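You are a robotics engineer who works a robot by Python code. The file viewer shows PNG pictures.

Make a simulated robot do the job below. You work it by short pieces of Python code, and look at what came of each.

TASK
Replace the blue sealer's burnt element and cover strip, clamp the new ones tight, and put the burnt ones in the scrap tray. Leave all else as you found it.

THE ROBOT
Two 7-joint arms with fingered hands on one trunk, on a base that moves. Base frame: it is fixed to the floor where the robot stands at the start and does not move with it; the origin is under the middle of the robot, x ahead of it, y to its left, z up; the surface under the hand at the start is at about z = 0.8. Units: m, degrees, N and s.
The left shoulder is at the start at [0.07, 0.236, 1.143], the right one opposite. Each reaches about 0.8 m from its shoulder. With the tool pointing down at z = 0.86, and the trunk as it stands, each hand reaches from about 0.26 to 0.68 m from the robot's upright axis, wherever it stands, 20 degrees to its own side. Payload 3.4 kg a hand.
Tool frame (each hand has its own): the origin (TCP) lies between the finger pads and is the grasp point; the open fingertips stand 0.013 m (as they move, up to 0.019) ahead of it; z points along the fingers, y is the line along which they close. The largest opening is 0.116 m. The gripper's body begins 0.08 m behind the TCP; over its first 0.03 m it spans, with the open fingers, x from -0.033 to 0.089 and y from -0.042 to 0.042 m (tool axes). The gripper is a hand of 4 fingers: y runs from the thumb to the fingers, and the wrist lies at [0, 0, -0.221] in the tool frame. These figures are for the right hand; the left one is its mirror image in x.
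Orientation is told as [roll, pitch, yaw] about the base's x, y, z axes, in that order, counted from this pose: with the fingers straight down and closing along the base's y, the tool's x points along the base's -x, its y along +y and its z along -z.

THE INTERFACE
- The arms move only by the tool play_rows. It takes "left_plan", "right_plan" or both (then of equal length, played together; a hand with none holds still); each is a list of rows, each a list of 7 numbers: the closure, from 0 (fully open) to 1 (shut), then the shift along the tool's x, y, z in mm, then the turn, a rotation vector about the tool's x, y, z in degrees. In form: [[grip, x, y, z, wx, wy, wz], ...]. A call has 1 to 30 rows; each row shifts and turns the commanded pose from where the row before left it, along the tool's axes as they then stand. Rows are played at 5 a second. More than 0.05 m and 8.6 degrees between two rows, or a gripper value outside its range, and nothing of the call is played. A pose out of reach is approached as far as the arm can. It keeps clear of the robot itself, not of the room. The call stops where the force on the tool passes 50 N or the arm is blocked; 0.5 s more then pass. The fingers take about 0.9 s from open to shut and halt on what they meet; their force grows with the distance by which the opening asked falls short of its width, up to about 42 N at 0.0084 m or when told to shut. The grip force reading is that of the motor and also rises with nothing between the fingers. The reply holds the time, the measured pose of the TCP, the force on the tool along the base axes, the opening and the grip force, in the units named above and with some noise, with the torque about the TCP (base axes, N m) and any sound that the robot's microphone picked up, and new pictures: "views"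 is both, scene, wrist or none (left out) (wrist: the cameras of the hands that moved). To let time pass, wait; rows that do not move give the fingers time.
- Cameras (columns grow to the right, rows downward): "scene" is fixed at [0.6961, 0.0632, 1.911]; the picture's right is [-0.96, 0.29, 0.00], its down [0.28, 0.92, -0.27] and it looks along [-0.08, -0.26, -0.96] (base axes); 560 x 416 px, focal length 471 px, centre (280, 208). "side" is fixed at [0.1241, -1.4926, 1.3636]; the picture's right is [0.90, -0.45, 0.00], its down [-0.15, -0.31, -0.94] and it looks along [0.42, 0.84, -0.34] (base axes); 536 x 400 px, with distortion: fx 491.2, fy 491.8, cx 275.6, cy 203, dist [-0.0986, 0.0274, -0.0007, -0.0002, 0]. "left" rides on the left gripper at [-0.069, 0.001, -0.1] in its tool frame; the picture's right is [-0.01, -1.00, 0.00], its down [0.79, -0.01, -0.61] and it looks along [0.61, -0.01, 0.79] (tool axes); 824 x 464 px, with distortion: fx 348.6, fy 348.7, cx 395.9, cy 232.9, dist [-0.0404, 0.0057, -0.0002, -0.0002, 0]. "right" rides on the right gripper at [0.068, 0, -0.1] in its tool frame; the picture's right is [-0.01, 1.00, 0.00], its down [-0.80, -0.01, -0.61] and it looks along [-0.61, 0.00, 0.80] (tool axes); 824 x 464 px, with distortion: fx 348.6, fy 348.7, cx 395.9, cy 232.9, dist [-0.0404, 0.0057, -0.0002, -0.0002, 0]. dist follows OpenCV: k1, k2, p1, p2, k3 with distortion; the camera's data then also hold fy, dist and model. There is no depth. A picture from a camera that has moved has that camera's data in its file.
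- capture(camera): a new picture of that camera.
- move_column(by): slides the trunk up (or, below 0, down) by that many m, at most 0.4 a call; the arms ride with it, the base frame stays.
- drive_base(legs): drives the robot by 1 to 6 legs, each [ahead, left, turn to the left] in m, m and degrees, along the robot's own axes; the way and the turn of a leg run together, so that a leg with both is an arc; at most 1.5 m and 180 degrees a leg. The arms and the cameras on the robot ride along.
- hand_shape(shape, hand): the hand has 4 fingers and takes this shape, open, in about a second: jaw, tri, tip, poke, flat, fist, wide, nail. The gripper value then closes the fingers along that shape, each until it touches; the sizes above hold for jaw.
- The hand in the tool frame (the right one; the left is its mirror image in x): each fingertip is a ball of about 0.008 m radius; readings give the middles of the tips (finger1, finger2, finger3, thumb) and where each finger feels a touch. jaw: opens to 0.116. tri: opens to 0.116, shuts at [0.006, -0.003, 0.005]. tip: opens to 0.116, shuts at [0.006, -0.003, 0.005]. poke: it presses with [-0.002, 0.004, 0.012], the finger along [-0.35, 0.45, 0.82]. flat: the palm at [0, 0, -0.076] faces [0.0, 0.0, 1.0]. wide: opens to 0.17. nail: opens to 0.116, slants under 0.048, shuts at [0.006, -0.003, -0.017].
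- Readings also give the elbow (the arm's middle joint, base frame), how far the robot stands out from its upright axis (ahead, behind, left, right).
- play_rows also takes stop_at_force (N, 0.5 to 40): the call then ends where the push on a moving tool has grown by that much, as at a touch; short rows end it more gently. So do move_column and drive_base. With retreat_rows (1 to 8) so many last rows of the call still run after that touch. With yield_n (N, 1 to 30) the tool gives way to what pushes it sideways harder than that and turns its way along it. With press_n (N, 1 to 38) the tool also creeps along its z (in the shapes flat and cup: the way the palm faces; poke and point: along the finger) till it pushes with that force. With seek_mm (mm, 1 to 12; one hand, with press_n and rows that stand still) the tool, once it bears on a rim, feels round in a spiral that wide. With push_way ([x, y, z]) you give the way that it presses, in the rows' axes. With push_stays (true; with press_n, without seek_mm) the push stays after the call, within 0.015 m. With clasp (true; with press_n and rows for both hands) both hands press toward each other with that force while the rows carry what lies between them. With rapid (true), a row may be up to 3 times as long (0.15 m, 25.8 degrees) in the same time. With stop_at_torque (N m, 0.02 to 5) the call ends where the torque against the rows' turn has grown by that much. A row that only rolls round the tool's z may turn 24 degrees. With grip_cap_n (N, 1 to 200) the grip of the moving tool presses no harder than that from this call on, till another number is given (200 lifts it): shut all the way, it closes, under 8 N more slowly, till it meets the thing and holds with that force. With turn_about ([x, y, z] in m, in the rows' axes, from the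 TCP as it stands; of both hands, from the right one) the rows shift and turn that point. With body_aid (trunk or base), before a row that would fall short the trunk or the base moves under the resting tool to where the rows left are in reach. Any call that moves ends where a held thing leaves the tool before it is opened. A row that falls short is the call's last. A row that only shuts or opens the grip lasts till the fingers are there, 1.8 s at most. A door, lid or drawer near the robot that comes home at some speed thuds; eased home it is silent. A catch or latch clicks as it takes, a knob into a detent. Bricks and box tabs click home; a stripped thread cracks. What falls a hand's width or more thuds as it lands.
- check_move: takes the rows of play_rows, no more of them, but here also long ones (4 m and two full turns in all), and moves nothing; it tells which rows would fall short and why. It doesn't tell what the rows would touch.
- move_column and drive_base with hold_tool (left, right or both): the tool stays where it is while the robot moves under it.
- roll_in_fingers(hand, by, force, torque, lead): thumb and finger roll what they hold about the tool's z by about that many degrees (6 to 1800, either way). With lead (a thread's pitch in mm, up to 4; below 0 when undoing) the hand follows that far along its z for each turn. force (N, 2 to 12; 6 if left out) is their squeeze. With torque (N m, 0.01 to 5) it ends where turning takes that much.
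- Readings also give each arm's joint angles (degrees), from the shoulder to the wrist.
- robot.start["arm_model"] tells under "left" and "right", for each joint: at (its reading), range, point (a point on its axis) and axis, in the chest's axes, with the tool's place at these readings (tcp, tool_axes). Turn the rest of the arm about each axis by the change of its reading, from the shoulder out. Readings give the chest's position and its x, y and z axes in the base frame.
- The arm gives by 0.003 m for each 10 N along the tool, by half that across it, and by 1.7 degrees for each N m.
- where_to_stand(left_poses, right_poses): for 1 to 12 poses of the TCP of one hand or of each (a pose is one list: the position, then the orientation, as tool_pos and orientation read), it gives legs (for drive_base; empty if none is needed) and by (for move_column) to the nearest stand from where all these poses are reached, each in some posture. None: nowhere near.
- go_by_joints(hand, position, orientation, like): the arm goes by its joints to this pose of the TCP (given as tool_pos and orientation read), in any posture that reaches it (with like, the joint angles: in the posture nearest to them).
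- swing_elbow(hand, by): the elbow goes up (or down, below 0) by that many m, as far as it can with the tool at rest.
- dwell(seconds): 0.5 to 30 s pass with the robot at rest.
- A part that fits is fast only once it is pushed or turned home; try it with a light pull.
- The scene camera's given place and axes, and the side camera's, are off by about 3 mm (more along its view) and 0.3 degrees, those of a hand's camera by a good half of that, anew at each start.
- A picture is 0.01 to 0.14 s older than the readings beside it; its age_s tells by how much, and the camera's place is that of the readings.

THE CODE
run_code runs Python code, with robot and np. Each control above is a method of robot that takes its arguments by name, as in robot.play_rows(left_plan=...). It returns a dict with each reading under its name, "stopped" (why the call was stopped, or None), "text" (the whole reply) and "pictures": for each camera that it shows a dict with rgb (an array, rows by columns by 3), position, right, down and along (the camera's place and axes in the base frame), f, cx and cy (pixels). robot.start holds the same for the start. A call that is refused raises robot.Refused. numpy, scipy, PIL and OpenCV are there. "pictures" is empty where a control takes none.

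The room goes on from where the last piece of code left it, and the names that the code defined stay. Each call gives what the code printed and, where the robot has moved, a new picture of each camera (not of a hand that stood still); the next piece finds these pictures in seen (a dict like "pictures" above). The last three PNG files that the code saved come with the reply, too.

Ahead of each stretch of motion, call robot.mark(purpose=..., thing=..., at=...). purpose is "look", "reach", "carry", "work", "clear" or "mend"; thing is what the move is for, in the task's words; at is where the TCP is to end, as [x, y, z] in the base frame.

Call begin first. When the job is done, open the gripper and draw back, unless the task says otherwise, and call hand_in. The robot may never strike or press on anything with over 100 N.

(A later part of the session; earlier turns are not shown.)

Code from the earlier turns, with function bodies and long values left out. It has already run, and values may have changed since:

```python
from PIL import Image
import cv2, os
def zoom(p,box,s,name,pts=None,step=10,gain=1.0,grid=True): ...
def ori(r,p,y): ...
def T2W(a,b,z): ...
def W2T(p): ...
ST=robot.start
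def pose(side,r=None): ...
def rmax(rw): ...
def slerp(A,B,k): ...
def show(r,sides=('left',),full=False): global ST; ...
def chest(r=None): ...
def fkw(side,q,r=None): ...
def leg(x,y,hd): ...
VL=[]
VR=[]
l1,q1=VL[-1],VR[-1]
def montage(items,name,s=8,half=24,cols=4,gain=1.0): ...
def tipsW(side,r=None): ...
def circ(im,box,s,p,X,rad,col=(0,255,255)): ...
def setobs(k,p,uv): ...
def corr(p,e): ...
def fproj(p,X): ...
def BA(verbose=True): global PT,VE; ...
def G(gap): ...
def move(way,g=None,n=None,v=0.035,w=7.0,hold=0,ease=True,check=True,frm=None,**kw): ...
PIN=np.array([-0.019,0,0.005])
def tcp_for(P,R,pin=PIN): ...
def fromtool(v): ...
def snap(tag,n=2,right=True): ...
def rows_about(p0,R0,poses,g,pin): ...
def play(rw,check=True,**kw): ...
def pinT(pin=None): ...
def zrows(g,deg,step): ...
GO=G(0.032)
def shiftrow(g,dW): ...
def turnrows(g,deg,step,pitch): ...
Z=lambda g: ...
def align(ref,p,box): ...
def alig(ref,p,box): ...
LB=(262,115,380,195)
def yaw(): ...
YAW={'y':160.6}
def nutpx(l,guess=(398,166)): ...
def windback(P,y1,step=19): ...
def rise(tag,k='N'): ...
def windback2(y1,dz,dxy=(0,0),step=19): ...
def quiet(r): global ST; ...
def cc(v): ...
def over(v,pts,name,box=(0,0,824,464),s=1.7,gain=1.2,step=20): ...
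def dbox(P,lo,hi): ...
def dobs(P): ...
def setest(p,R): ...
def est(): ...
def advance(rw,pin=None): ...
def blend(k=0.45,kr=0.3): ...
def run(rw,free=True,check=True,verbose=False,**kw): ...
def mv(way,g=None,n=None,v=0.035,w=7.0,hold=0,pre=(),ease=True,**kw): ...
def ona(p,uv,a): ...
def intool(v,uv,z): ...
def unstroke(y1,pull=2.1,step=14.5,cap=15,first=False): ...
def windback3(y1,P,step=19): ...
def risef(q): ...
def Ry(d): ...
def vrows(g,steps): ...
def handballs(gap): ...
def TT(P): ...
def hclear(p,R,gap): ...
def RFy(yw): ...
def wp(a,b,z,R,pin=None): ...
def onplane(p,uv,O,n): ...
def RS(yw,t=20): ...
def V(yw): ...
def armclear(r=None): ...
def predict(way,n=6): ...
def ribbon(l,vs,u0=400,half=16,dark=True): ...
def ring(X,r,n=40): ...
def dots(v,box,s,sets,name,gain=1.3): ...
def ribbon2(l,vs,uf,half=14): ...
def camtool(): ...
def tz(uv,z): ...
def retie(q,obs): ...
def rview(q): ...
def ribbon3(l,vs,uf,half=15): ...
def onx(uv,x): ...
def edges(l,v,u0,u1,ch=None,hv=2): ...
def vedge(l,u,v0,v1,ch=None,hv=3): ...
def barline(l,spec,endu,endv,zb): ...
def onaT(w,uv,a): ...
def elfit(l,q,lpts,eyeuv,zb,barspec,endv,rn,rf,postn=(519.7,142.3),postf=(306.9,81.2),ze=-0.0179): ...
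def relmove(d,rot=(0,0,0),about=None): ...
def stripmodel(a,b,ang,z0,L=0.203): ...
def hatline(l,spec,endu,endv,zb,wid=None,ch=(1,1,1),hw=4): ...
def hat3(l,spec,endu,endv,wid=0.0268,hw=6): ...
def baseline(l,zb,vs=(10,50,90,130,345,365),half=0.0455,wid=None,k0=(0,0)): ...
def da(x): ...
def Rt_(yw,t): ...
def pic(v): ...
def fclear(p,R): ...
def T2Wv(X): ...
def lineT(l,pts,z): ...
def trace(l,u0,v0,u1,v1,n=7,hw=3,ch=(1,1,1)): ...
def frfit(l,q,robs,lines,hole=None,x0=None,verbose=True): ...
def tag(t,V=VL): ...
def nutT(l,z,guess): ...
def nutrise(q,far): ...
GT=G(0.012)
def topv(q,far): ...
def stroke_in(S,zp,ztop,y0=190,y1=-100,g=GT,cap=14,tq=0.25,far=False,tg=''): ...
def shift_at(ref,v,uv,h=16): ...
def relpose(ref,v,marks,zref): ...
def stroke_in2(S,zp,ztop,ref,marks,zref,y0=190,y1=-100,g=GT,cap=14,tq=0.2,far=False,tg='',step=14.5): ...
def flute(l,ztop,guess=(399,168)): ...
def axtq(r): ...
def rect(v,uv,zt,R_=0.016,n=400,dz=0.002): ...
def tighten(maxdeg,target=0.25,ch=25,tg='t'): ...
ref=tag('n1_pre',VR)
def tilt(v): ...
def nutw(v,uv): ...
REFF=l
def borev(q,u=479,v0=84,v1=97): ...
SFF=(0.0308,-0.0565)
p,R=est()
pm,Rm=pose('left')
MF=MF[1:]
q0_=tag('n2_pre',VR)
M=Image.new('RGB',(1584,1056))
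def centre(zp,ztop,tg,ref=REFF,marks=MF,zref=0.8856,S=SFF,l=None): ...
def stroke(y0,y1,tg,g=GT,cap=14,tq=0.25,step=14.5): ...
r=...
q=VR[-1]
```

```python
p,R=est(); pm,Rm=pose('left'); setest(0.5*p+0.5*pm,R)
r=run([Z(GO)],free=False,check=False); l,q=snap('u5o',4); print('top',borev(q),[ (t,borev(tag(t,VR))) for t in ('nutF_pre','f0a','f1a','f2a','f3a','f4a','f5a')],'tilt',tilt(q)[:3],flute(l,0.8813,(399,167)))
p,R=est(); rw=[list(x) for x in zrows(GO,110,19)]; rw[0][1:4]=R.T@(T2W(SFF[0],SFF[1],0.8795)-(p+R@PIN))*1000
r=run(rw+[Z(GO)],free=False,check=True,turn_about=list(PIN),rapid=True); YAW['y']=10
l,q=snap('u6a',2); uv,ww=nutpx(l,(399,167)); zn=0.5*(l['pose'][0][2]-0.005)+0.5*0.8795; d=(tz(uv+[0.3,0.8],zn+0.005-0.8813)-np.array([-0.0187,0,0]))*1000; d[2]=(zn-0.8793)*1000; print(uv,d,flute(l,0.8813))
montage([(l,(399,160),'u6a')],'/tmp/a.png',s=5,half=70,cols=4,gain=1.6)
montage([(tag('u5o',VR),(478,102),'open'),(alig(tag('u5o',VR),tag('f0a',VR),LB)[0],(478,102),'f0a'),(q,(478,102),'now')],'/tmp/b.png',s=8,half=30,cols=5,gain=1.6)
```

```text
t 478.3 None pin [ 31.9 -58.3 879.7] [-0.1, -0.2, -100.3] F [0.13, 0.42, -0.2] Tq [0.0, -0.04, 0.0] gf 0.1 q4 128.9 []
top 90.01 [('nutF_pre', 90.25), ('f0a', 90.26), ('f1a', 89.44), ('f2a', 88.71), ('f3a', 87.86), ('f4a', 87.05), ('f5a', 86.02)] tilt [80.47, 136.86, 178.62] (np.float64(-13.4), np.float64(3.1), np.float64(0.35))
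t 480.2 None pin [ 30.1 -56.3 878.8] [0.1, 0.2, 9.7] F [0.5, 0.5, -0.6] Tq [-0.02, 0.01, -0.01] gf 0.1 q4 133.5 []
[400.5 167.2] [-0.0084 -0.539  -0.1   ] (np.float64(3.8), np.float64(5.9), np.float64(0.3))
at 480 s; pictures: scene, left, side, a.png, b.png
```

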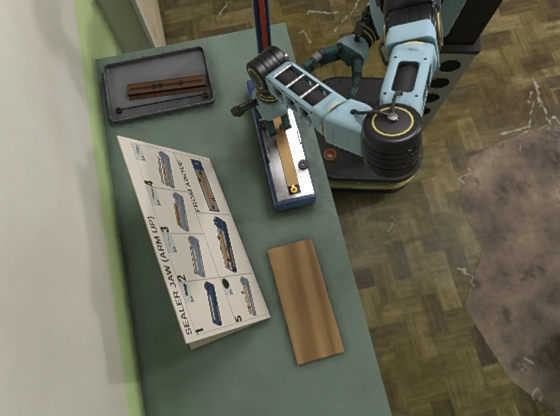

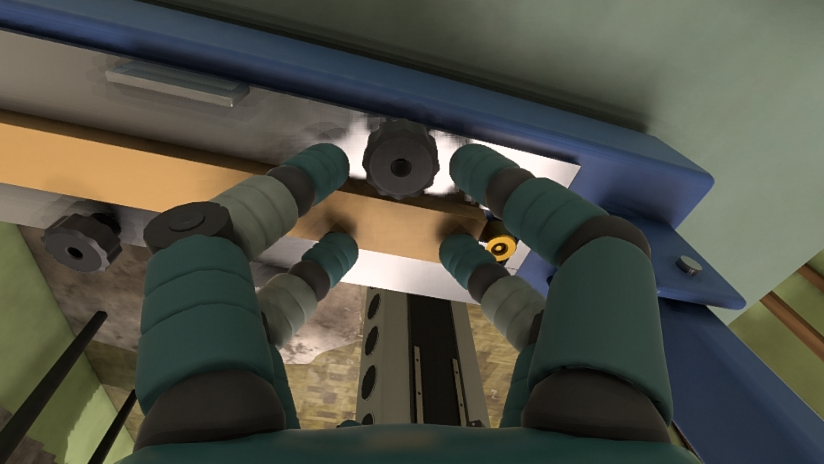

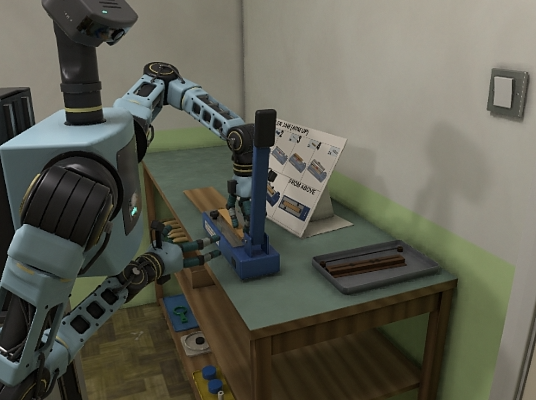

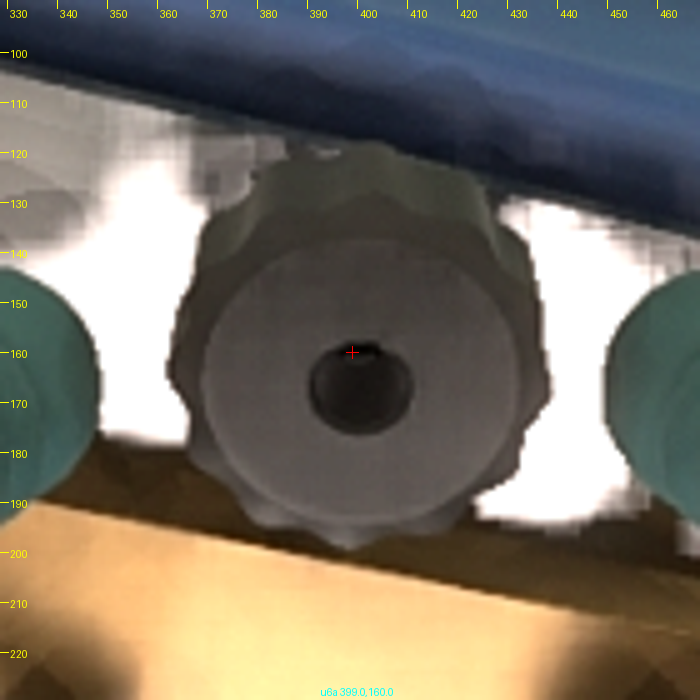

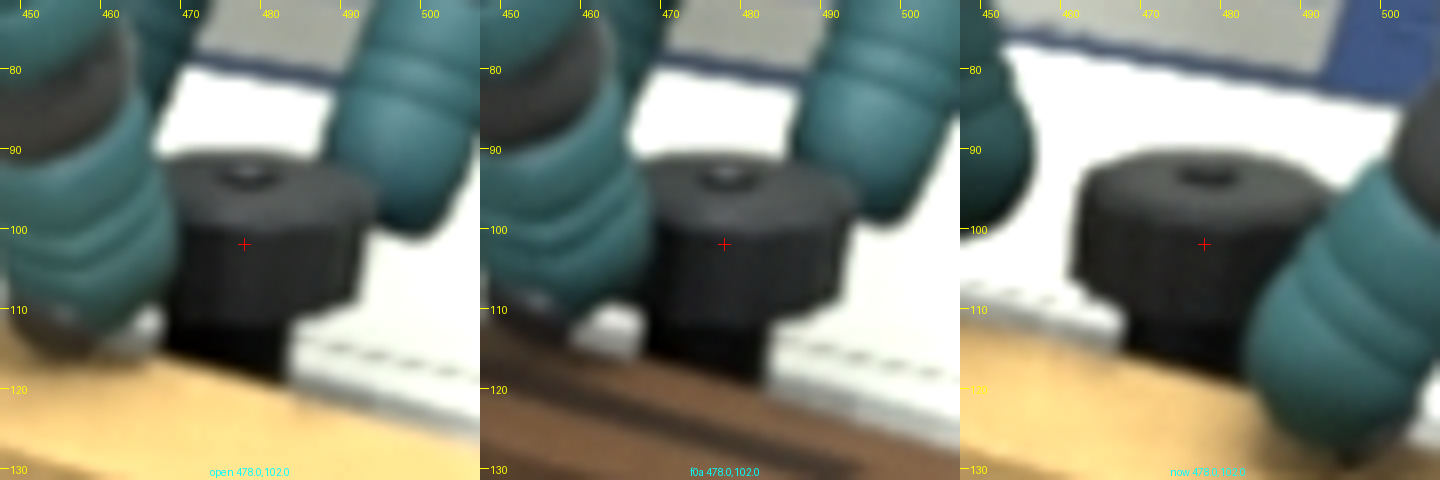

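```python
r=run([Z(GT)]*2,free=False,check=False,grip_cap_n=22)
la,q=snap('u6g',2); print(r.get('left_touch'),axtq(r),flute(la,0.8813),nutpx(la,(399,166)))
def tighten(g,maxdeg,target=0.3,ch=27.5,tg='t',t0=0.0,step=4.6):
    done=0
    while done<maxdeg-1:
        r=run(turnrows(g,-ch,step,0.8),free=False,check=False,turn_about=list(PIN),stop_at_torque=float(max(0.08,target+0.02-t0))); done+=ch
        l,q=snap(tg,2); t0=axtq(r); print('   turned',done,'torque',t0,'flute',[float(x) for x in flute(l,0.8813,(399,165))],'px',nutpx(l,(399,165))[0],'top',borev(q),tilt(q)[1:3])
        if r['stopped'] or t0>target-0.03: break
    return r
r=tighten(GT,110,tg='u6b')
```

```text
t 481.5 None pin [ 30.5 -56.1 878.1] [0.1, 0.2, 9.3] F [0.24, -1.04, 0.27] Tq [0.01, 0.01, -0.11] gf 22.4 q4 133.5 []
[[-0.0182, 0.0134, 0.0049], None, None, [-0.019, -0.0118, 0.0039]] -0.09 (np.float64(4.1), np.float64(5.2), np.float64(0.26)) (array([398.5, 167.2]), np.int32(20))
t 483.2 None pin [ 30.4 -56.7 878.1] [-0.1, 0.1, -17.6] F [0.3, -3.0, -0.4] Tq [0.07, 0.04, 0.11] gf 21.5 q4 133.8 []
   turned 27.5 torque 0.163 flute [-10.6, 23.0, 0.03] px [399.   166.64] top 89.99 [136.52, 178.61]
t 484.8 None pin [ 31.2 -56.1 878.7] [-0.1, 0.1, -44.8] F [-2.0, -1.2, 0.7] Tq [0.0, 0.02, 0.16] gf 21.6 q4 132.7 []
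   turned 55.0 torque 0.203 flute [-6.0, 21.2, 0.28] px [399.5  165.96] top 85.24 [136.84, 178.35]
t 486.5 None pin [ 30.2 -55.8 879.7] [-0.2, 0.0, -72.3] F [-1.4, 0.7, 0.3] Tq [0.06, -0.02, 0.25] gf 22.2 q4 130.9 []
   turned 82.5 torque 0.271 flute [-14.8, 2.5, 0.28] px [396.5  164.96] top 91.25 [136.74, 178.33]
at 486 s; pictures: scene, left, side
```

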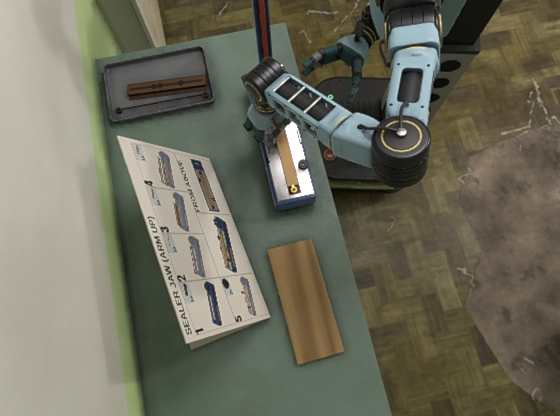

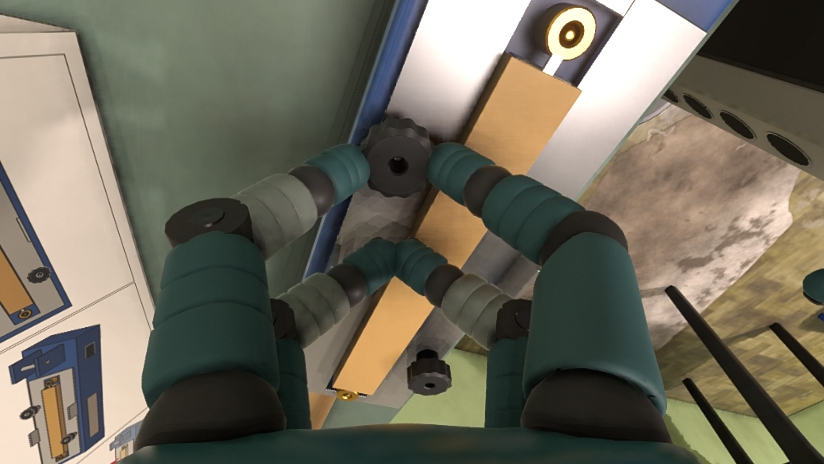

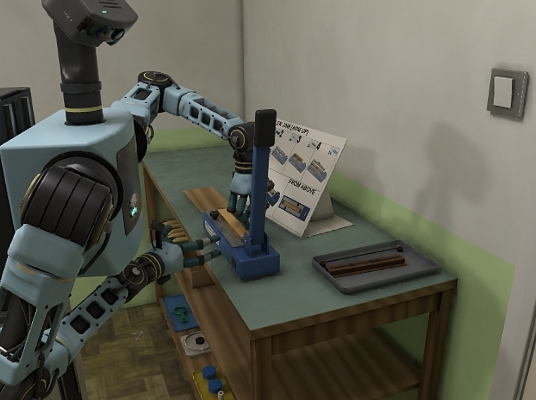

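```python
lp=VL[-1]; prev=[]
for i in range(2):
    r=run(turnrows(GT,-13.5,3.4,0.8),free=False,check=False,turn_about=list(PIN),stop_at_torque=0.09,grip_cap_n=25)
    l,q=snap('u6c',2); t0=axtq(r); prev.append(l); print('   torque',t0,'flute',[float(x) for x in flute(l,0.8813,(399,165))],'px',nutpx(l,(399,165))[0],r.get('left_touch'))
    if r['stopped'] or t0>0.33: break
montage([(v,(399,162),'s') for v in [lp]+prev],'/tmp/a.png',s=5,half=52,cols=4,gain=1.6)
```

```text
t 487.7 None pin [ 30.3 -54.9 878.6] [-0.1, -0.1, -85.7] F [-1.8, 1.0, -0.4] Tq [0.05, -0.03, 0.29] gf 22.2 q4 129.9 []
   torque 0.323 flute [-13.0, 17.3, 0.46] px [399.   167.52] [[-0.0189, 0.0131, 0.0054], None, None, [-0.0193, -0.0126, 0.0034]]
t 489.0 None pin [ 31.6 -56.  879. ] [-0.1, -0.1, -99.3] F [-1.0, 0.4, 0.8] Tq [0.04, -0.02, 0.3] gf 22.6 q4 128.9 []
   torque 0.32 flute [-11.5, 2.2, 0.22] px [399.5  165.96] [[-0.0188, 0.0132, 0.0055], None, None, [-0.0184, -0.0112, 0.0039]]
at 489 s; pictures: scene, left, side, a.png
```

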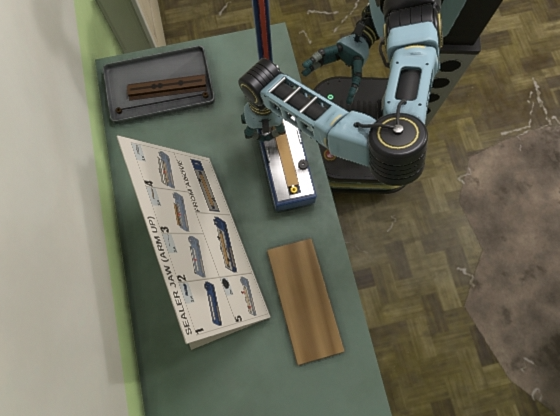

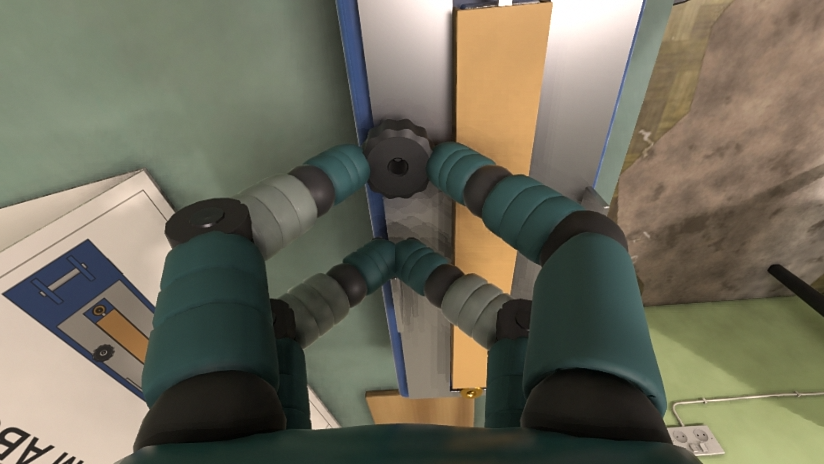

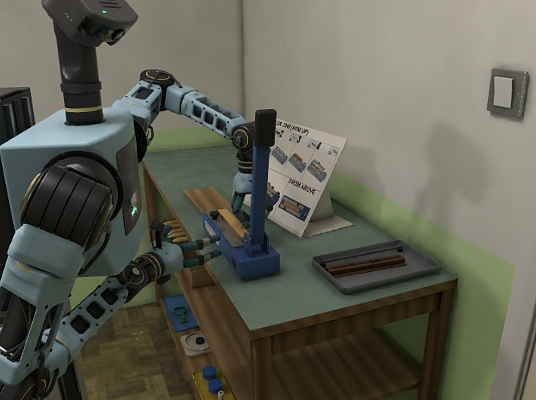

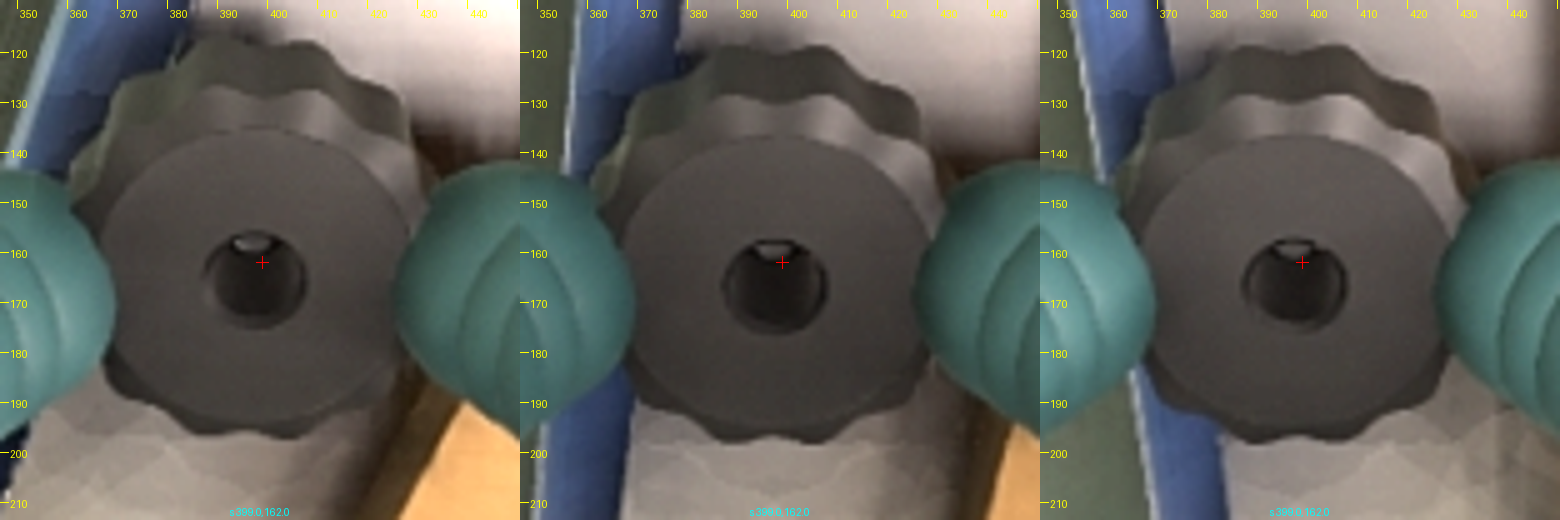

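```python
r=run([Z(GO)],free=False,check=False); l,q=snap('u6o',6)
def topline(q,us=(474,476,478,480,482)):
    d=align(ref,q,LB)[:,2]; a,_=alig(ref,q,LB); return np.round([vedge(a,u,84,94,hv=0) for u in us],2)
for t in ('f0a','f1a','u5o','u6o'): v=tag(t,VR); print(t,borev(v),topline(v),topline(v).mean().round(2),tilt(v)[1:3],flute(tag(t),0.8813,(399,167)))
montage([(tag('f0a'),(399,162),'start'),(tag('u5o'),(399,162),'u5'),(l,(399,162),'now')],'/tmp/a.png',s=5,half=52,cols=4,gain=1.6)
montage([(alig(q,tag('f0a',VR),LB)[0],(478,102),'f0a'),(q,(478,102),'now')],'/tmp/b.png',s=12,half=24,cols=5,gain=1.6)
```

```text
t 490.3 None pin [ 31.5 -56.2 879.3] [-0.2, -0.1, -99.8] F [-0.1, 0.11, -0.33] Tq [-0.01, 0.02, -0.04] gf 0.0 q4 128.8 []
f0a 90.26 [90.26 90.27 90.22 90.33 90.68] 90.35 [136.88, 179.12] (np.float64(11.9), np.float64(8.4), np.float64(0.42))
f1a 89.44 [89.42 89.42 89.35 89.5  89.81] 89.5 [135.84, 180.86] (np.float64(-11.8), np.float64(2.0), np.float64(0.24))
u5o 90.01 [89.98 90.04 89.94 90.02 90.28] 90.05 [136.86, 178.62] (np.float64(-13.4), np.float64(3.1), np.float64(0.35))
u6o 90.13 [90.09 90.13 90.06 90.19 90.49] 90.19 [136.9, 178.66] (np.float64(-14.9), np.float64(5.1), np.float64(0.38))
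at 490 s; pictures: scene, left, side, a.png, b.png
```

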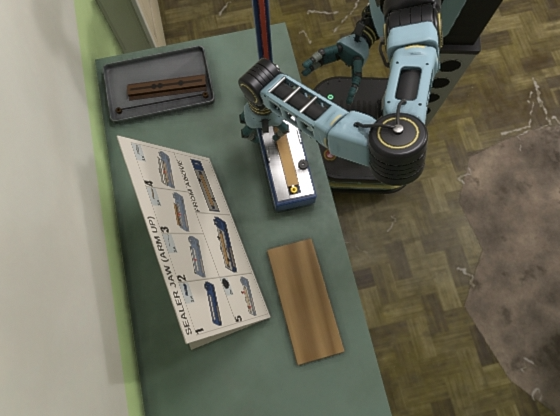

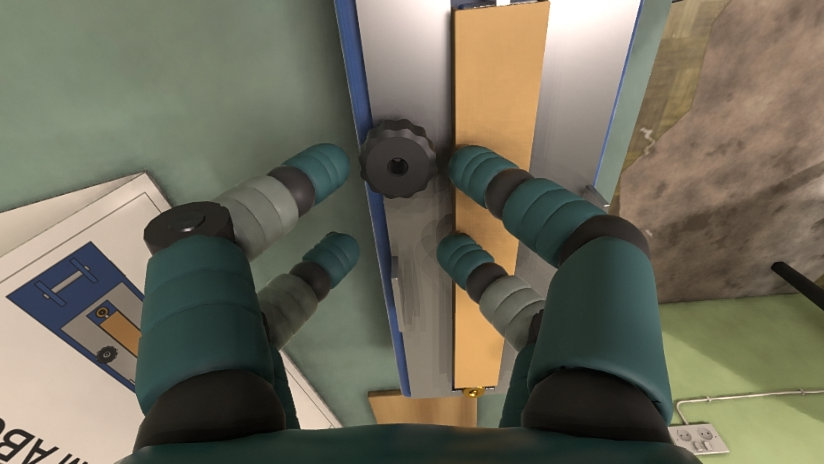

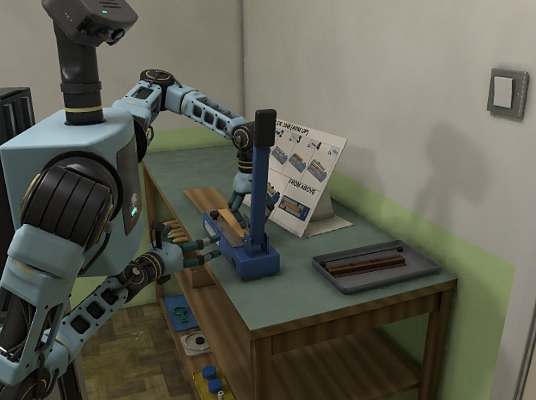

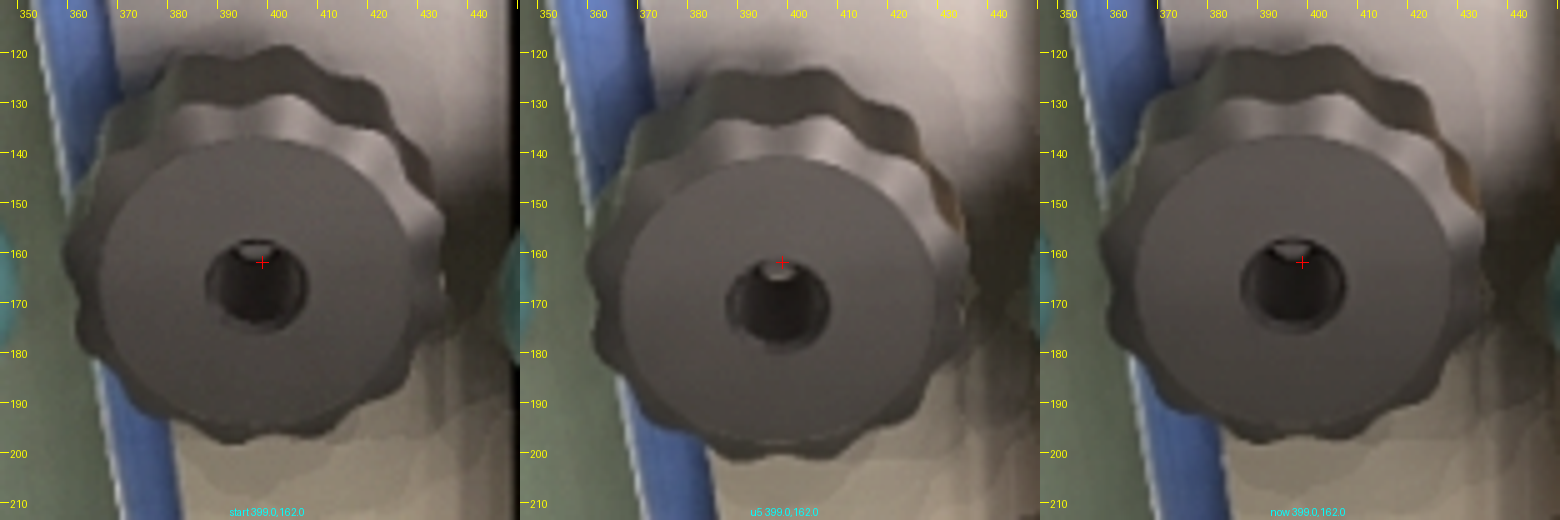

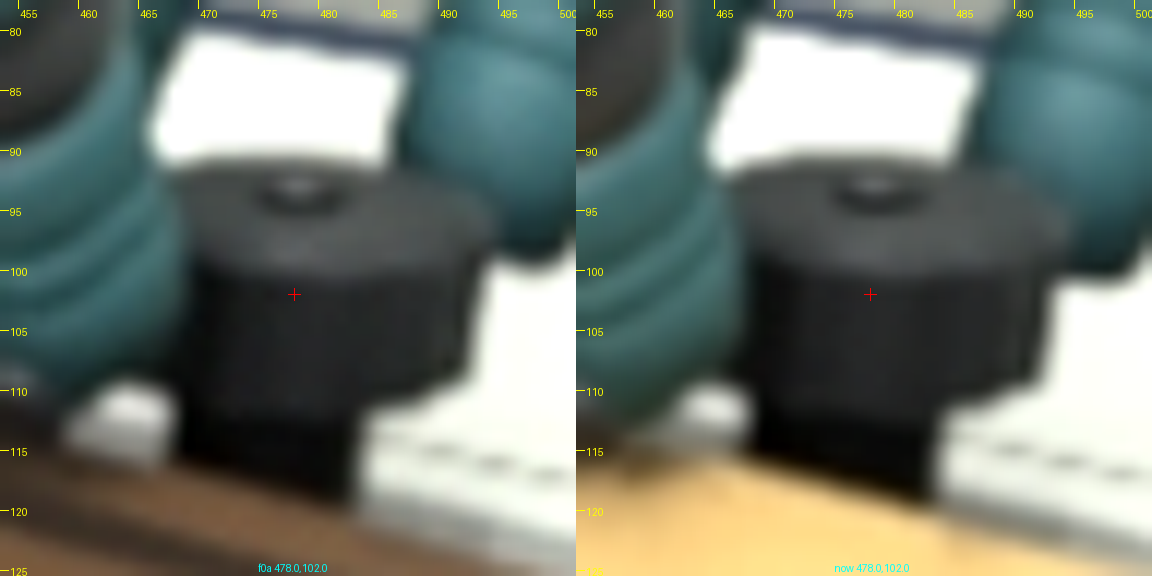

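```python
def nuth(v):
    d1=align(ref,v,(500,200,560,275))[:,2]; d2=align(ref,v,(512,62,556,112))[:,2]; d3=align(ref,v,LB)[:,2]; d=(d1+d2)/2
    a={'rgb':cv2.warpAffine(v['rgb'],np.array([[1,0,d[0]],[0,1,d[1]]],np.float32),(824,464),flags=cv2.INTER_CUBIC+cv2.WARP_INVERSE_MAP)}
    g=a['rgb'].astype(float).mean(2)
    def cross(col,v0,v1):
        x=col[v0:v1]; hi,lo=x.max(),x.min(); t=(hi+lo)/2; s=np.sign(x-t); i=np.where(s[1:]!=s[:-1])[0][0]; return v0+i+(t-x[i])/(x[i+1]-x[i])
    top=cross(g[:,474:482].mean(1),84,94); bot=cross(g[:,486:490].mean(1),106,114)
    return round(top,2),round(bot,2),round((top+bot)/2,2),np.round([d1[1],d2[1],d3[1]],2)
for v in [q1]+[tag(t,VR) for t in ('nutN_pre','nutN_at','n2a','n4a','n6a','nutF_pre','f0a','f1a','f2a','f3a','f4a','u5o','u6a','u6o')]:
    try: print(v['tag'],nuth(v))
    except Exception as e: print(v['tag'],'x',e)
print([(t,[float(x) for x in flute(tag(t),0.8813+0.00065*i,(399,167))]) for i,t in enumerate(('f0a','f1a','f2a','f3a','f4a','f5a'))])
print([(t,[float(x) for x in flute(tag(t),0.8813+0.00065*i,(399,167))]) for i,t in enumerate(('f0b','f1b','f2b','f3b','f4b'))])
print(ST.get("left joints allow a turn about the tool's z of"))
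```

```text
stand (np.float64(90.22), np.float64(110.89), np.float64(100.55), array([ 0.27, -0.67, -0.04], dtype=float32))
nutN_pre (np.float64(90.38), np.float64(111.26), np.float64(100.82), array([-0.23, -0.06, -0.1 ], dtype=float32))
nutN_at (np.float64(90.31), np.float64(111.25), np.float64(100.78), array([-0.65, -0.37, -0.36], dtype=float32))
n2a (np.float64(90.35), np.float64(111.18), np.float64(100.76), array([-0.17, -0.04,  0.01], dtype=float32))
n4a (np.float64(90.41), np.float64(111.35), np.float64(100.88), array([-0.11, -0.06,  0.02], dtype=float32))
n6a (np.float64(90.42), np.float64(111.33), np.float64(100.87), array([0.01, 0.17, 0.16], dtype=float32))
nutF_pre (np.float64(90.3), np.float64(111.24), np.float64(100.77), array([-0.07, -0.1 , -0.09], dtype=float32))
f0a (np.float64(90.3), np.float64(111.27), np.float64(100.79), array([-0.13, -0.14, -0.11], dtype=float32))
f1a (np.float64(89.63), np.float64(110.49), np.float64(100.06), array([-0.1 , -0.11, -0.04], dtype=float32))
f2a (np.float64(88.84), np.float64(109.65), np.float64(99.24), array([-0.09, -0.16, -0.07], dtype=float32))
f3a (np.float64(88.0), np.float64(108.94), np.float64(98.47), array([ 0.01, -0.19, -0.06], dtype=float32))
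f4a (np.float64(87.2), np.float64(108.01), np.float64(97.6), array([-0.12, -0.08, -0.09], dtype=float32))
u5o (np.float64(90.12), np.float64(110.96), np.float64(100.54), array([ 0.11, -0.04,  0.11], dtype=float32))
u6a x OpenCV(4.12.0) /io/opencv/modules/video/src/ecc.cpp:589: error: (-7:Iterations do not converge) The algorithm stopped before its convergence. The correlation is going to be minimized. Images may be uncorrelated or non-overlapped in function 'findTransformECC'

u6o (np.float64(90.22), np.float64(111.18), np.float64(100.7), array([ 0.12, -0.05,  0.1 ], dtype=float32))
[('f0a', [11.9, 8.4, 0.42]), ('f1a', [-12.4, 2.6, 0.3]), ('f2a', [4.3, 15.6, 0.34]), ('f3a', [9.1, 11.0, 0.37]), ('f4a', [2.1, 18.1, 0.1]), ('f5a', [2.0, 18.5, 0.35])]
[('f0b', [2.7, 7.1, 0.38]), ('f1b', [-11.6, 21.9, 0.41]), ('f2b', [2.1, 8.0, 0.21]), ('f3b', [14.7, 25.5, 0.47]), ('f4b', [-13.6, 24.0, 0.34])]
[40.0, -300.0]
at 490 s; pictures: none, as the robot has not moved
```

```python
uv,ww=nutpx(l,(399,167)); d=(tz(uv+[0.3,0.8],0.8793+0.005-0.8813)-np.array([-0.0187,0,0]))*1000; print(uv,d)
rw=[list(x) for x in zrows(GO,24,12)]; rw[0][1]+=0.8*d[0]; rw[0][2]+=0.8*d[1]; rw[0][3]+=0.4
r=run(rw+[Z(1.0)]*4,free=False,check=True,turn_about=list(PIN),rapid=True,grip_cap_n=28)
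if r['left_grasp_force']<24: r=run([Z(1.0)]*2,free=False,check=False)
la,q=snap('u7g',2); t0=axtq(r); print(r.get('left_touch'),t0,[float(x) for x in flute(la,0.8813,(399,165))])
prev=[la]
for ch in (20,14,12,10):
    r=run(turnrows(1.0,-ch,3.5,0.8),free=False,check=True,turn_about=list(PIN),stop_at_torque=float(max(0.08,0.46-t0)))
    l,q=snap('u7b',2); t0=axtq(r); prev.append(l); print('   torque',t0,'flute',[float(x) for x in flute(l,0.8813,(399,165))],'px',nutpx(l,(399,165))[0],r.get('left_touch'))
    if r['stopped'] or t0>0.40: break
montage([(v,(399,162),'s') for v in prev],'/tmp/a.png',s=3,half=52,cols=5,gain=1.6)
```

```text
[399.   166.52] [-0.1988 -0.0457  3.    ]
t 492.1 None pin [ 31.2 -55.8 878.7] [0.0, 0.2, -75.8] F [-0.02, -0.13, 0.32] Tq [-0.04, -0.01, 0.02] gf 0.1 q4 130.8 []
t 492.9 None pin [ 30.5 -55.9 878.1] [-0.1, 0.2, -76.2] F [0.18, -0.35, 0.01] Tq [0.05, -0.07, -0.15] gf 28.6 q4 130.8 []
[[-0.0184, 0.0142, 0.0041], None, None, [-0.0197, -0.0104, 0.0036]] -0.152 [6.0, 7.8, 0.44]
t 494.6 None pin [ 31.1 -56.  877.6] [-0.2, -0.1, -95.4] F [-0.1, 0.5, -0.3] Tq [0.03, -0.05, 0.32] gf 28.6 q4 129.3 []
   torque 0.323 flute [13.6, 11.0, 0.03] px [395.   166.64] [[-0.0196, 0.0129, 0.004], None, None, [-0.0193, -0.0107, 0.003]]
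t 495.9 None pin [ 31.9 -56.7 878. ] [0.1, -0.1, -109.2] F [0.3, -0.2, -0.7] Tq [0.04, -0.01, 0.36] gf 27.5 q4 128.5 []
   torque 0.353 flute [15.0, 25.8, 0.37] px [396.   170.28] [[-0.0192, 0.0123, 0.0033], None, None, [-0.0189, -0.0104, 0.0031]]
t 497.4 None pin [ 30.5 -55.5 877.5] [-0.1, -0.1, -121.3] F [-0.3, -0.2, 0.1] Tq [0.01, -0.02, 0.34] gf 27.8 q4 127.4 []
   torque 0.343 flute [14.8, 13.9, 0.42] px [397.  169.4] [[-0.0195, 0.0122, 0.0037], None, None, [-0.0191, -0.0109, 0.0043]]
t 498.6 None pin [ 30.4 -56.6 878.8] [-0.2, -0.3, -131.2] F [-2.4, 0.7, 0.4] Tq [0.01, -0.02, 0.37] gf 28.3 q4 126.7 []
   torque 0.413 flute [12.5, 6.3, 0.42] px [396.  169.4] [[-0.0191, 0.0129, 0.0041], None, None, [-0.0195, -0.0113, 0.0036]]
at 499 s; pictures: scene, left, side, a.png
```

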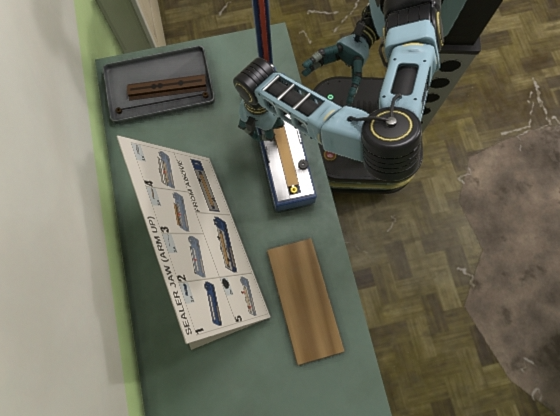

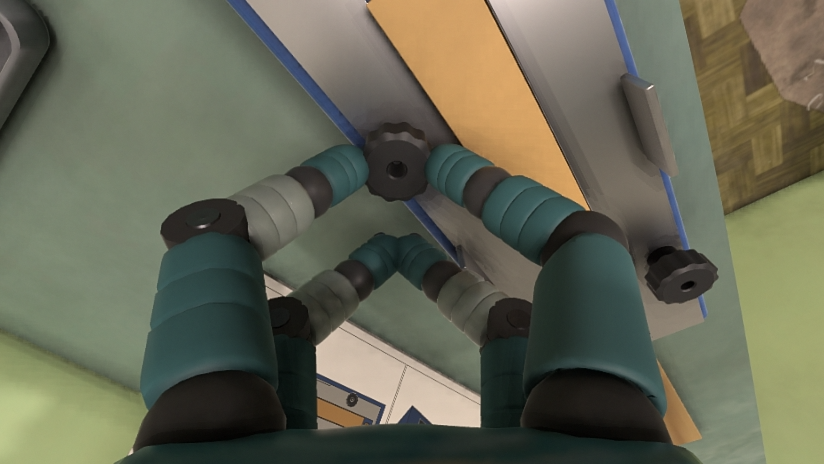

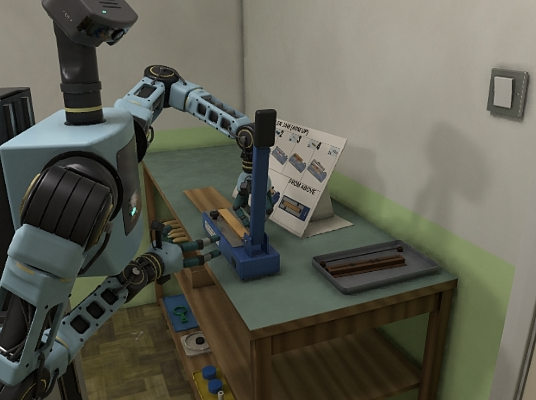

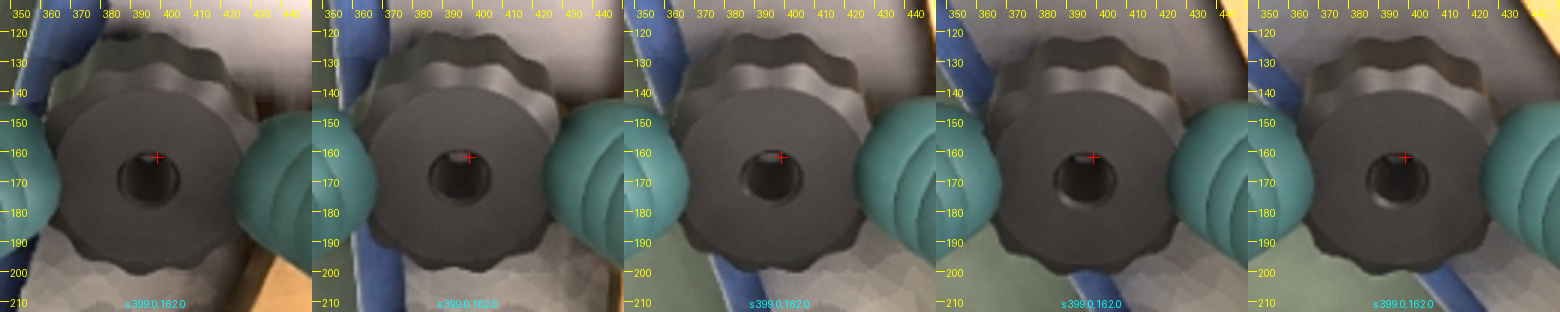

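```python
p,R=est(); pm,Rm=pose('left'); setest(0.5*p+0.5*pm,R); p,R=est()
robot.mark(purpose='clear',thing='second thumb nut',at=[float(x) for x in p+[0,0,0.016]])
r=run(vrows(GO,[0.8])+[Z(GO)]+vrows(GO,[6,10]),free=True,check=False,grip_cap_n=15)
l,q=snap('u7o',5); 
try: print(nuth(q))
except Exception as e: print(e)
R40=ori(0,0,40)
way=[wp(0.015,-0.028,0.906,ori(0,0,-85)),wp(-0.018,0.03,0.908,ori(0,0,-20)),wp(-0.035,0.061,0.901,ori(0,0,32)),wp(-0.0363,0.0631,0.894,R40)]
print(predict(way,12))
robot.mark(purpose='reach',thing='first thumb nut',at=[float(x) for x in wp(-0.0366,0.0631,0.879,R40)[0]])
r=mv(way,g=GO,v=0.03,w=12,hold=1,rapid=True); YAW['y']=40
l,q=snap('v_pre',5)
uv,ww=nutpx(l,(399,150)); c_=tz(uv+[0.3,0.8],l['pose'][0][2]-0.8813); print(uv,c_*1000)
print(nuth(q),tilt(q)[:3])
montage([(l,(399,150),'pre')],'/tmp/a.png',s=5,half=60,cols=4,gain=1.6)
montage([(alig(tag('u7o',VR),q1,LB)[0],(310,92),'start'),(tag('u7o',VR),(310,92),'now')],'/tmp/b.png',s=14,half=24,cols=5,gain=1.8)
```

```text
t 500.5 None pin [ 31.8 -56.3 896.4] [0.0, -0.2, -131.9] F [0.0, 0.3, -1.2] Tq [-0.01, 0.0, 0.01] gf 0.0 q4 127.0 []
   meas-est mm [1.4 0.2 0.8] deg [-0.19  0.07 -0.2 ]
(np.float64(90.18), np.float64(110.7), np.float64(100.44), array([-0.05,  0.27,  0.04], dtype=float32))
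(array([ 11., 144., -41., 143., -63.,  39., -17.]), (array([0.312, 0.263]), array([-0.24 ,  0.129,  1.347]), array([-0.053,  0.052,  1.119])))
t 504.6 None pin [-36.4  62.5 893.1] [0.0, -0.2, 40.1] F [-0.2, 0.6, -0.8] Tq [0.0, 0.0, -0.01] gf 0.1 q4 143.3 []
   meas-est mm [-0.1 -0.6 -1. ] deg [ 0.13 -0.15  0.1 ]
[399.   146.64] [-19.8629  -0.168   16.7   ]
(np.float64(90.42), np.float64(111.29), np.float64(100.85), array([0.02, 0.26, 0.27], dtype=float32)) [83.91, 137.12, 178.31]
at 505 s; pictures: scene, left, side, a.png, b.png
```

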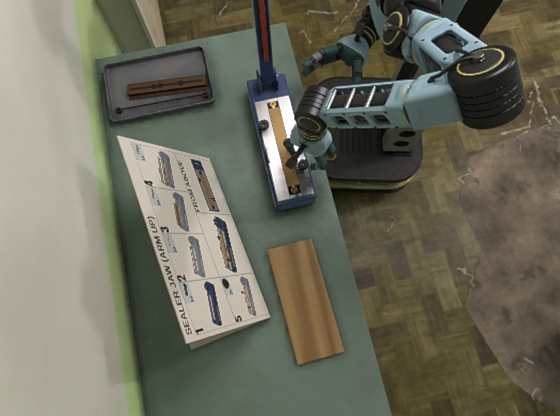

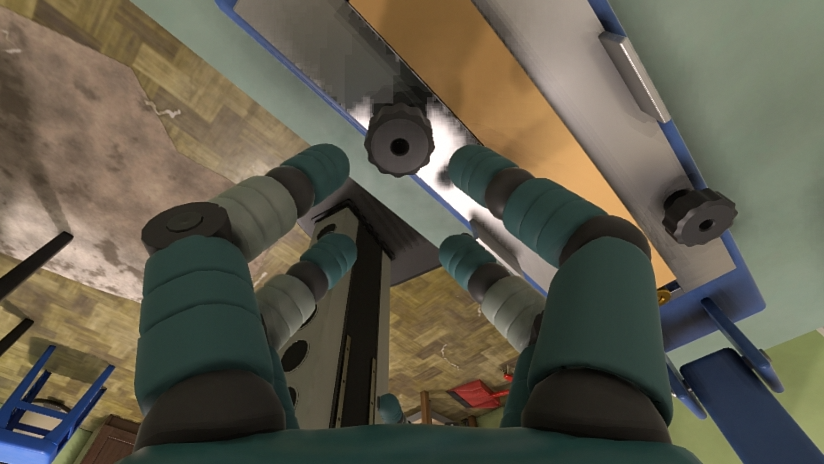

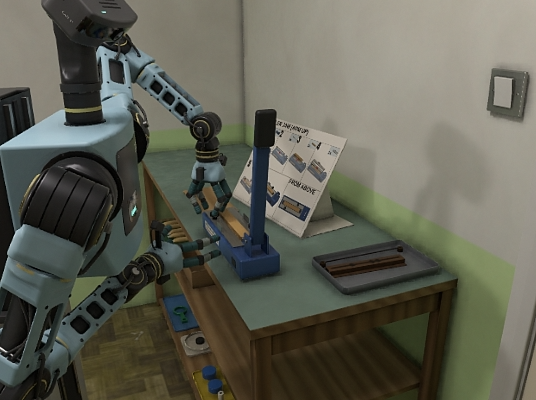

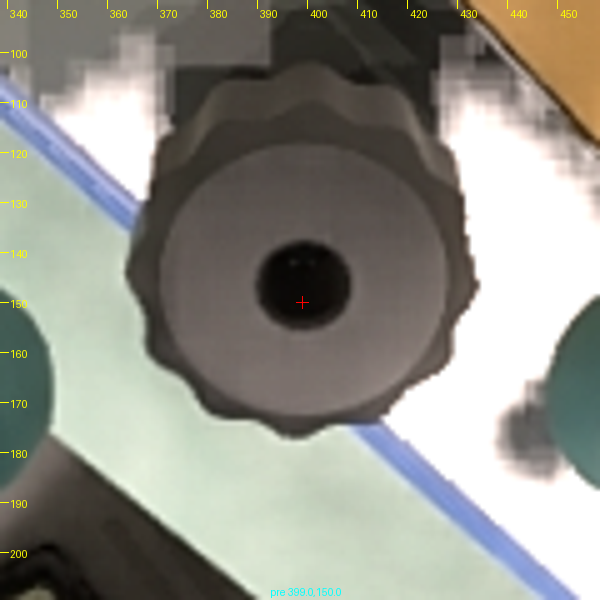

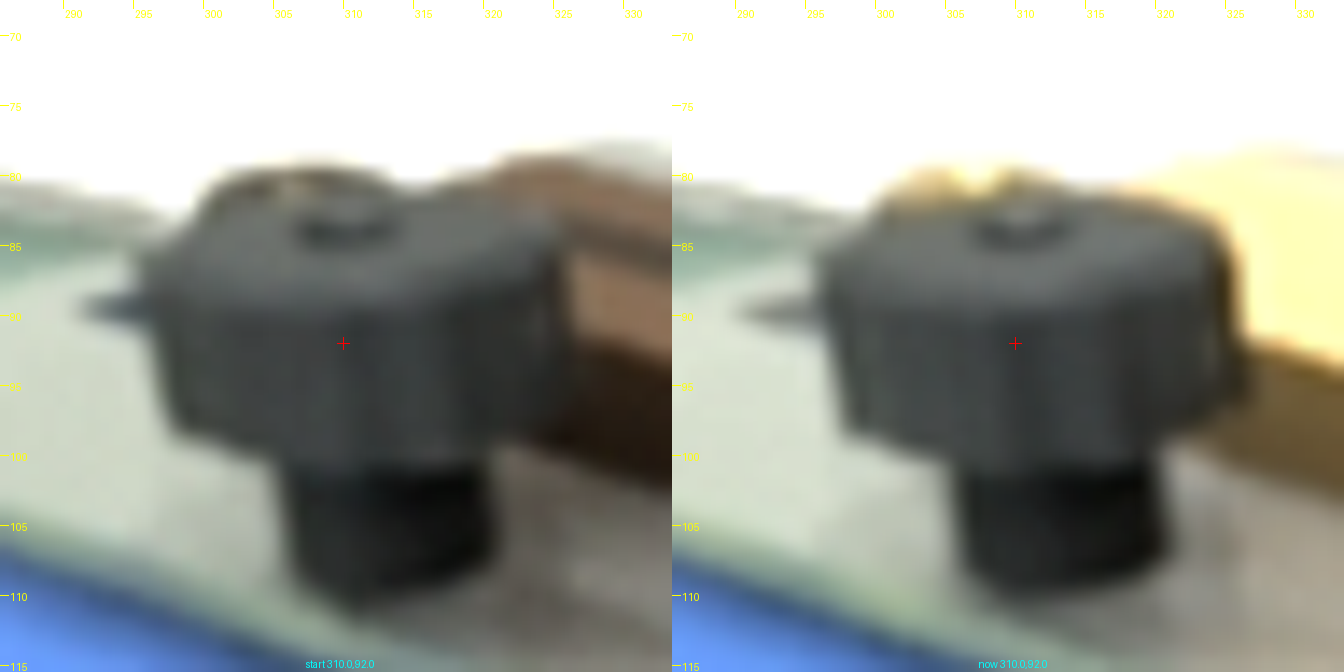

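```python
p,R=est()
d=R@np.array([-0.0011,-0.00015,0]); 
pin=p+R@PIN
print(W2T(pin), pose('left'))
tgt=p+d+np.array([0,0,0.879-pin[2]])
r=mv([(tgt,R)],g=GO,v=0.02,hold=1,stop_at_force=6,free=False)
l,q=snap('nf0',3)
uv,ww=nutpx(l,(399,167)); print(uv,ww,tz(uv+[0.3,0.8],l['pose'][0][2]-0.8813), W2T(l['pose'][0]+l['pose'][1]@PIN))
print(tilt(q), nuth(q))
from PIL import Image
Image.fromarray(l['rgb']).save('a.png'); Image.fromarray(q['rgb']).save('b.png')
```

```text
[-0.0364  0.0628  0.8936] (array([ 0.5139, -0.3106,  0.898 ]), array([[-0.7649, -0.6441,  0.0027],
       [-0.6441,  0.7649,  0.0022],
       [-0.0035,  0.    , -1.    ]]))
t 505.6 None pin [-35.8  63.5 876.7] [-0.1, -0.1, 39.9] F [0.4, -0.2, -1.1] Tq [0.0, -0.04, -0.04] gf 0.0 q4 142.7 []
[398.   169.64] 19 [-0.0191  0.0003  0.0004] [-0.0358  0.0635  0.8767]
[83.84, 137.04, 178.31, 138.3, 100.02, 57.57] (np.float64(90.33), np.float64(111.26), np.float64(100.8), array([-0.05,  0.03,  0.16], dtype=float32))
at 506 s; pictures: scene, left, side, a.png, b.png
```

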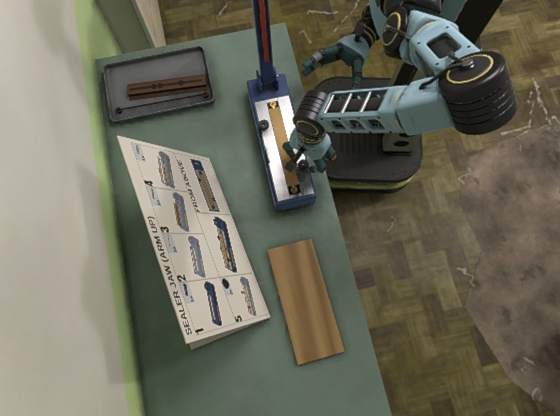

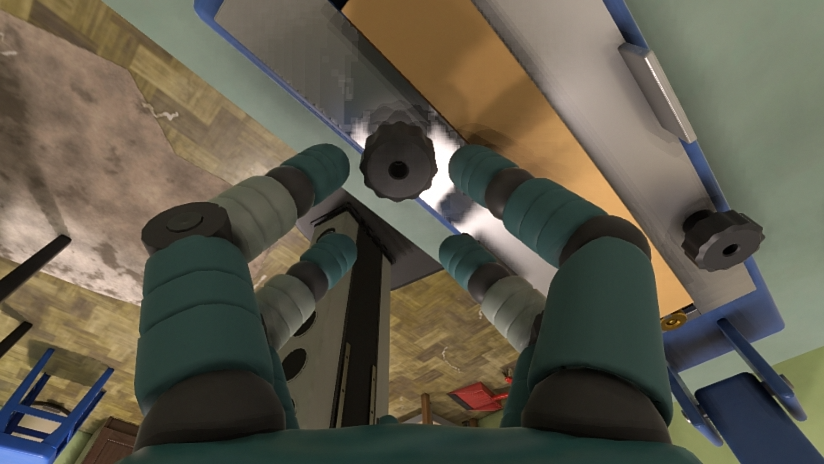

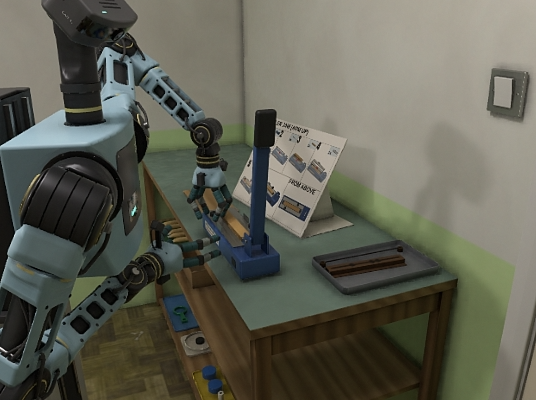

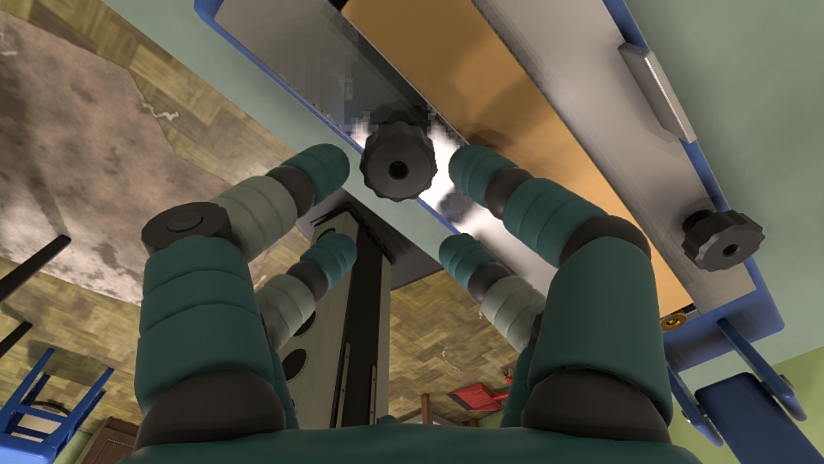

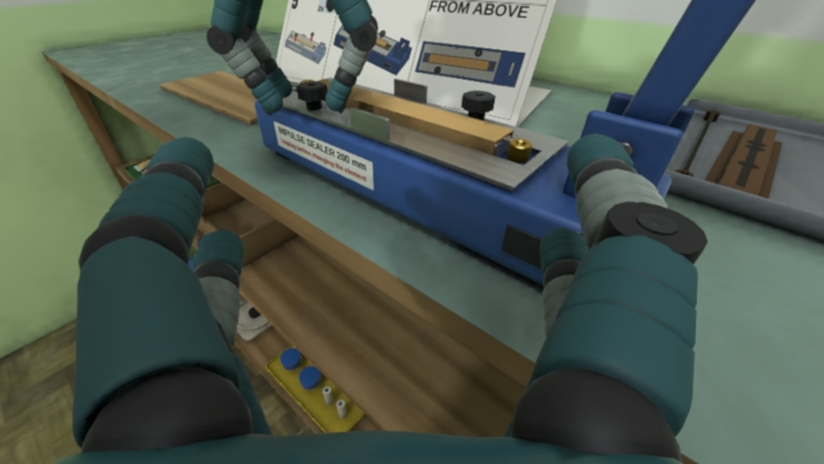

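```python
robot.mark(purpose='work', thing='first thumb nut: tighten', at=[float(x) for x in pose('left')[0]])
rw=vrows(GO,[0.002]) if False else None
print(vrows(GO,[2.0]))
r=run(vrows(GO+0.03,[2.0])+[Z(1.0)]*4, free=False,check=False,grip_cap_n=28)
l,q=snap('nf1',2)
uv,ww=nutpx(l,(399,167)); print(uv,ww,tz(uv+[0.3,0.8],l['pose'][0][2]-0.8813), axtq(r), flute(l,0.8813,(399,165)))
```

```text
[[0.7234226447709593, np.float64(-0.0020943945707349934), np.float64(1.2793935042782983e-06), np.float64(-1.9999989033770853), 0, 0, 0]]
t 507.6 None pin [-35.9  63.1 880.2] [0.1, -0.3, 39.8] F [0.44, -0.68, -0.06] Tq [-0.03, 0.0, -0.08] gf 27.0 q4 142.7 []
[396.5 166.2] 20 [-0.0186  0.0008  0.0038] -0.065 (np.float64(2.1), np.float64(7.7), np.float64(0.43))
at 508 s; pictures: scene, left, side
```

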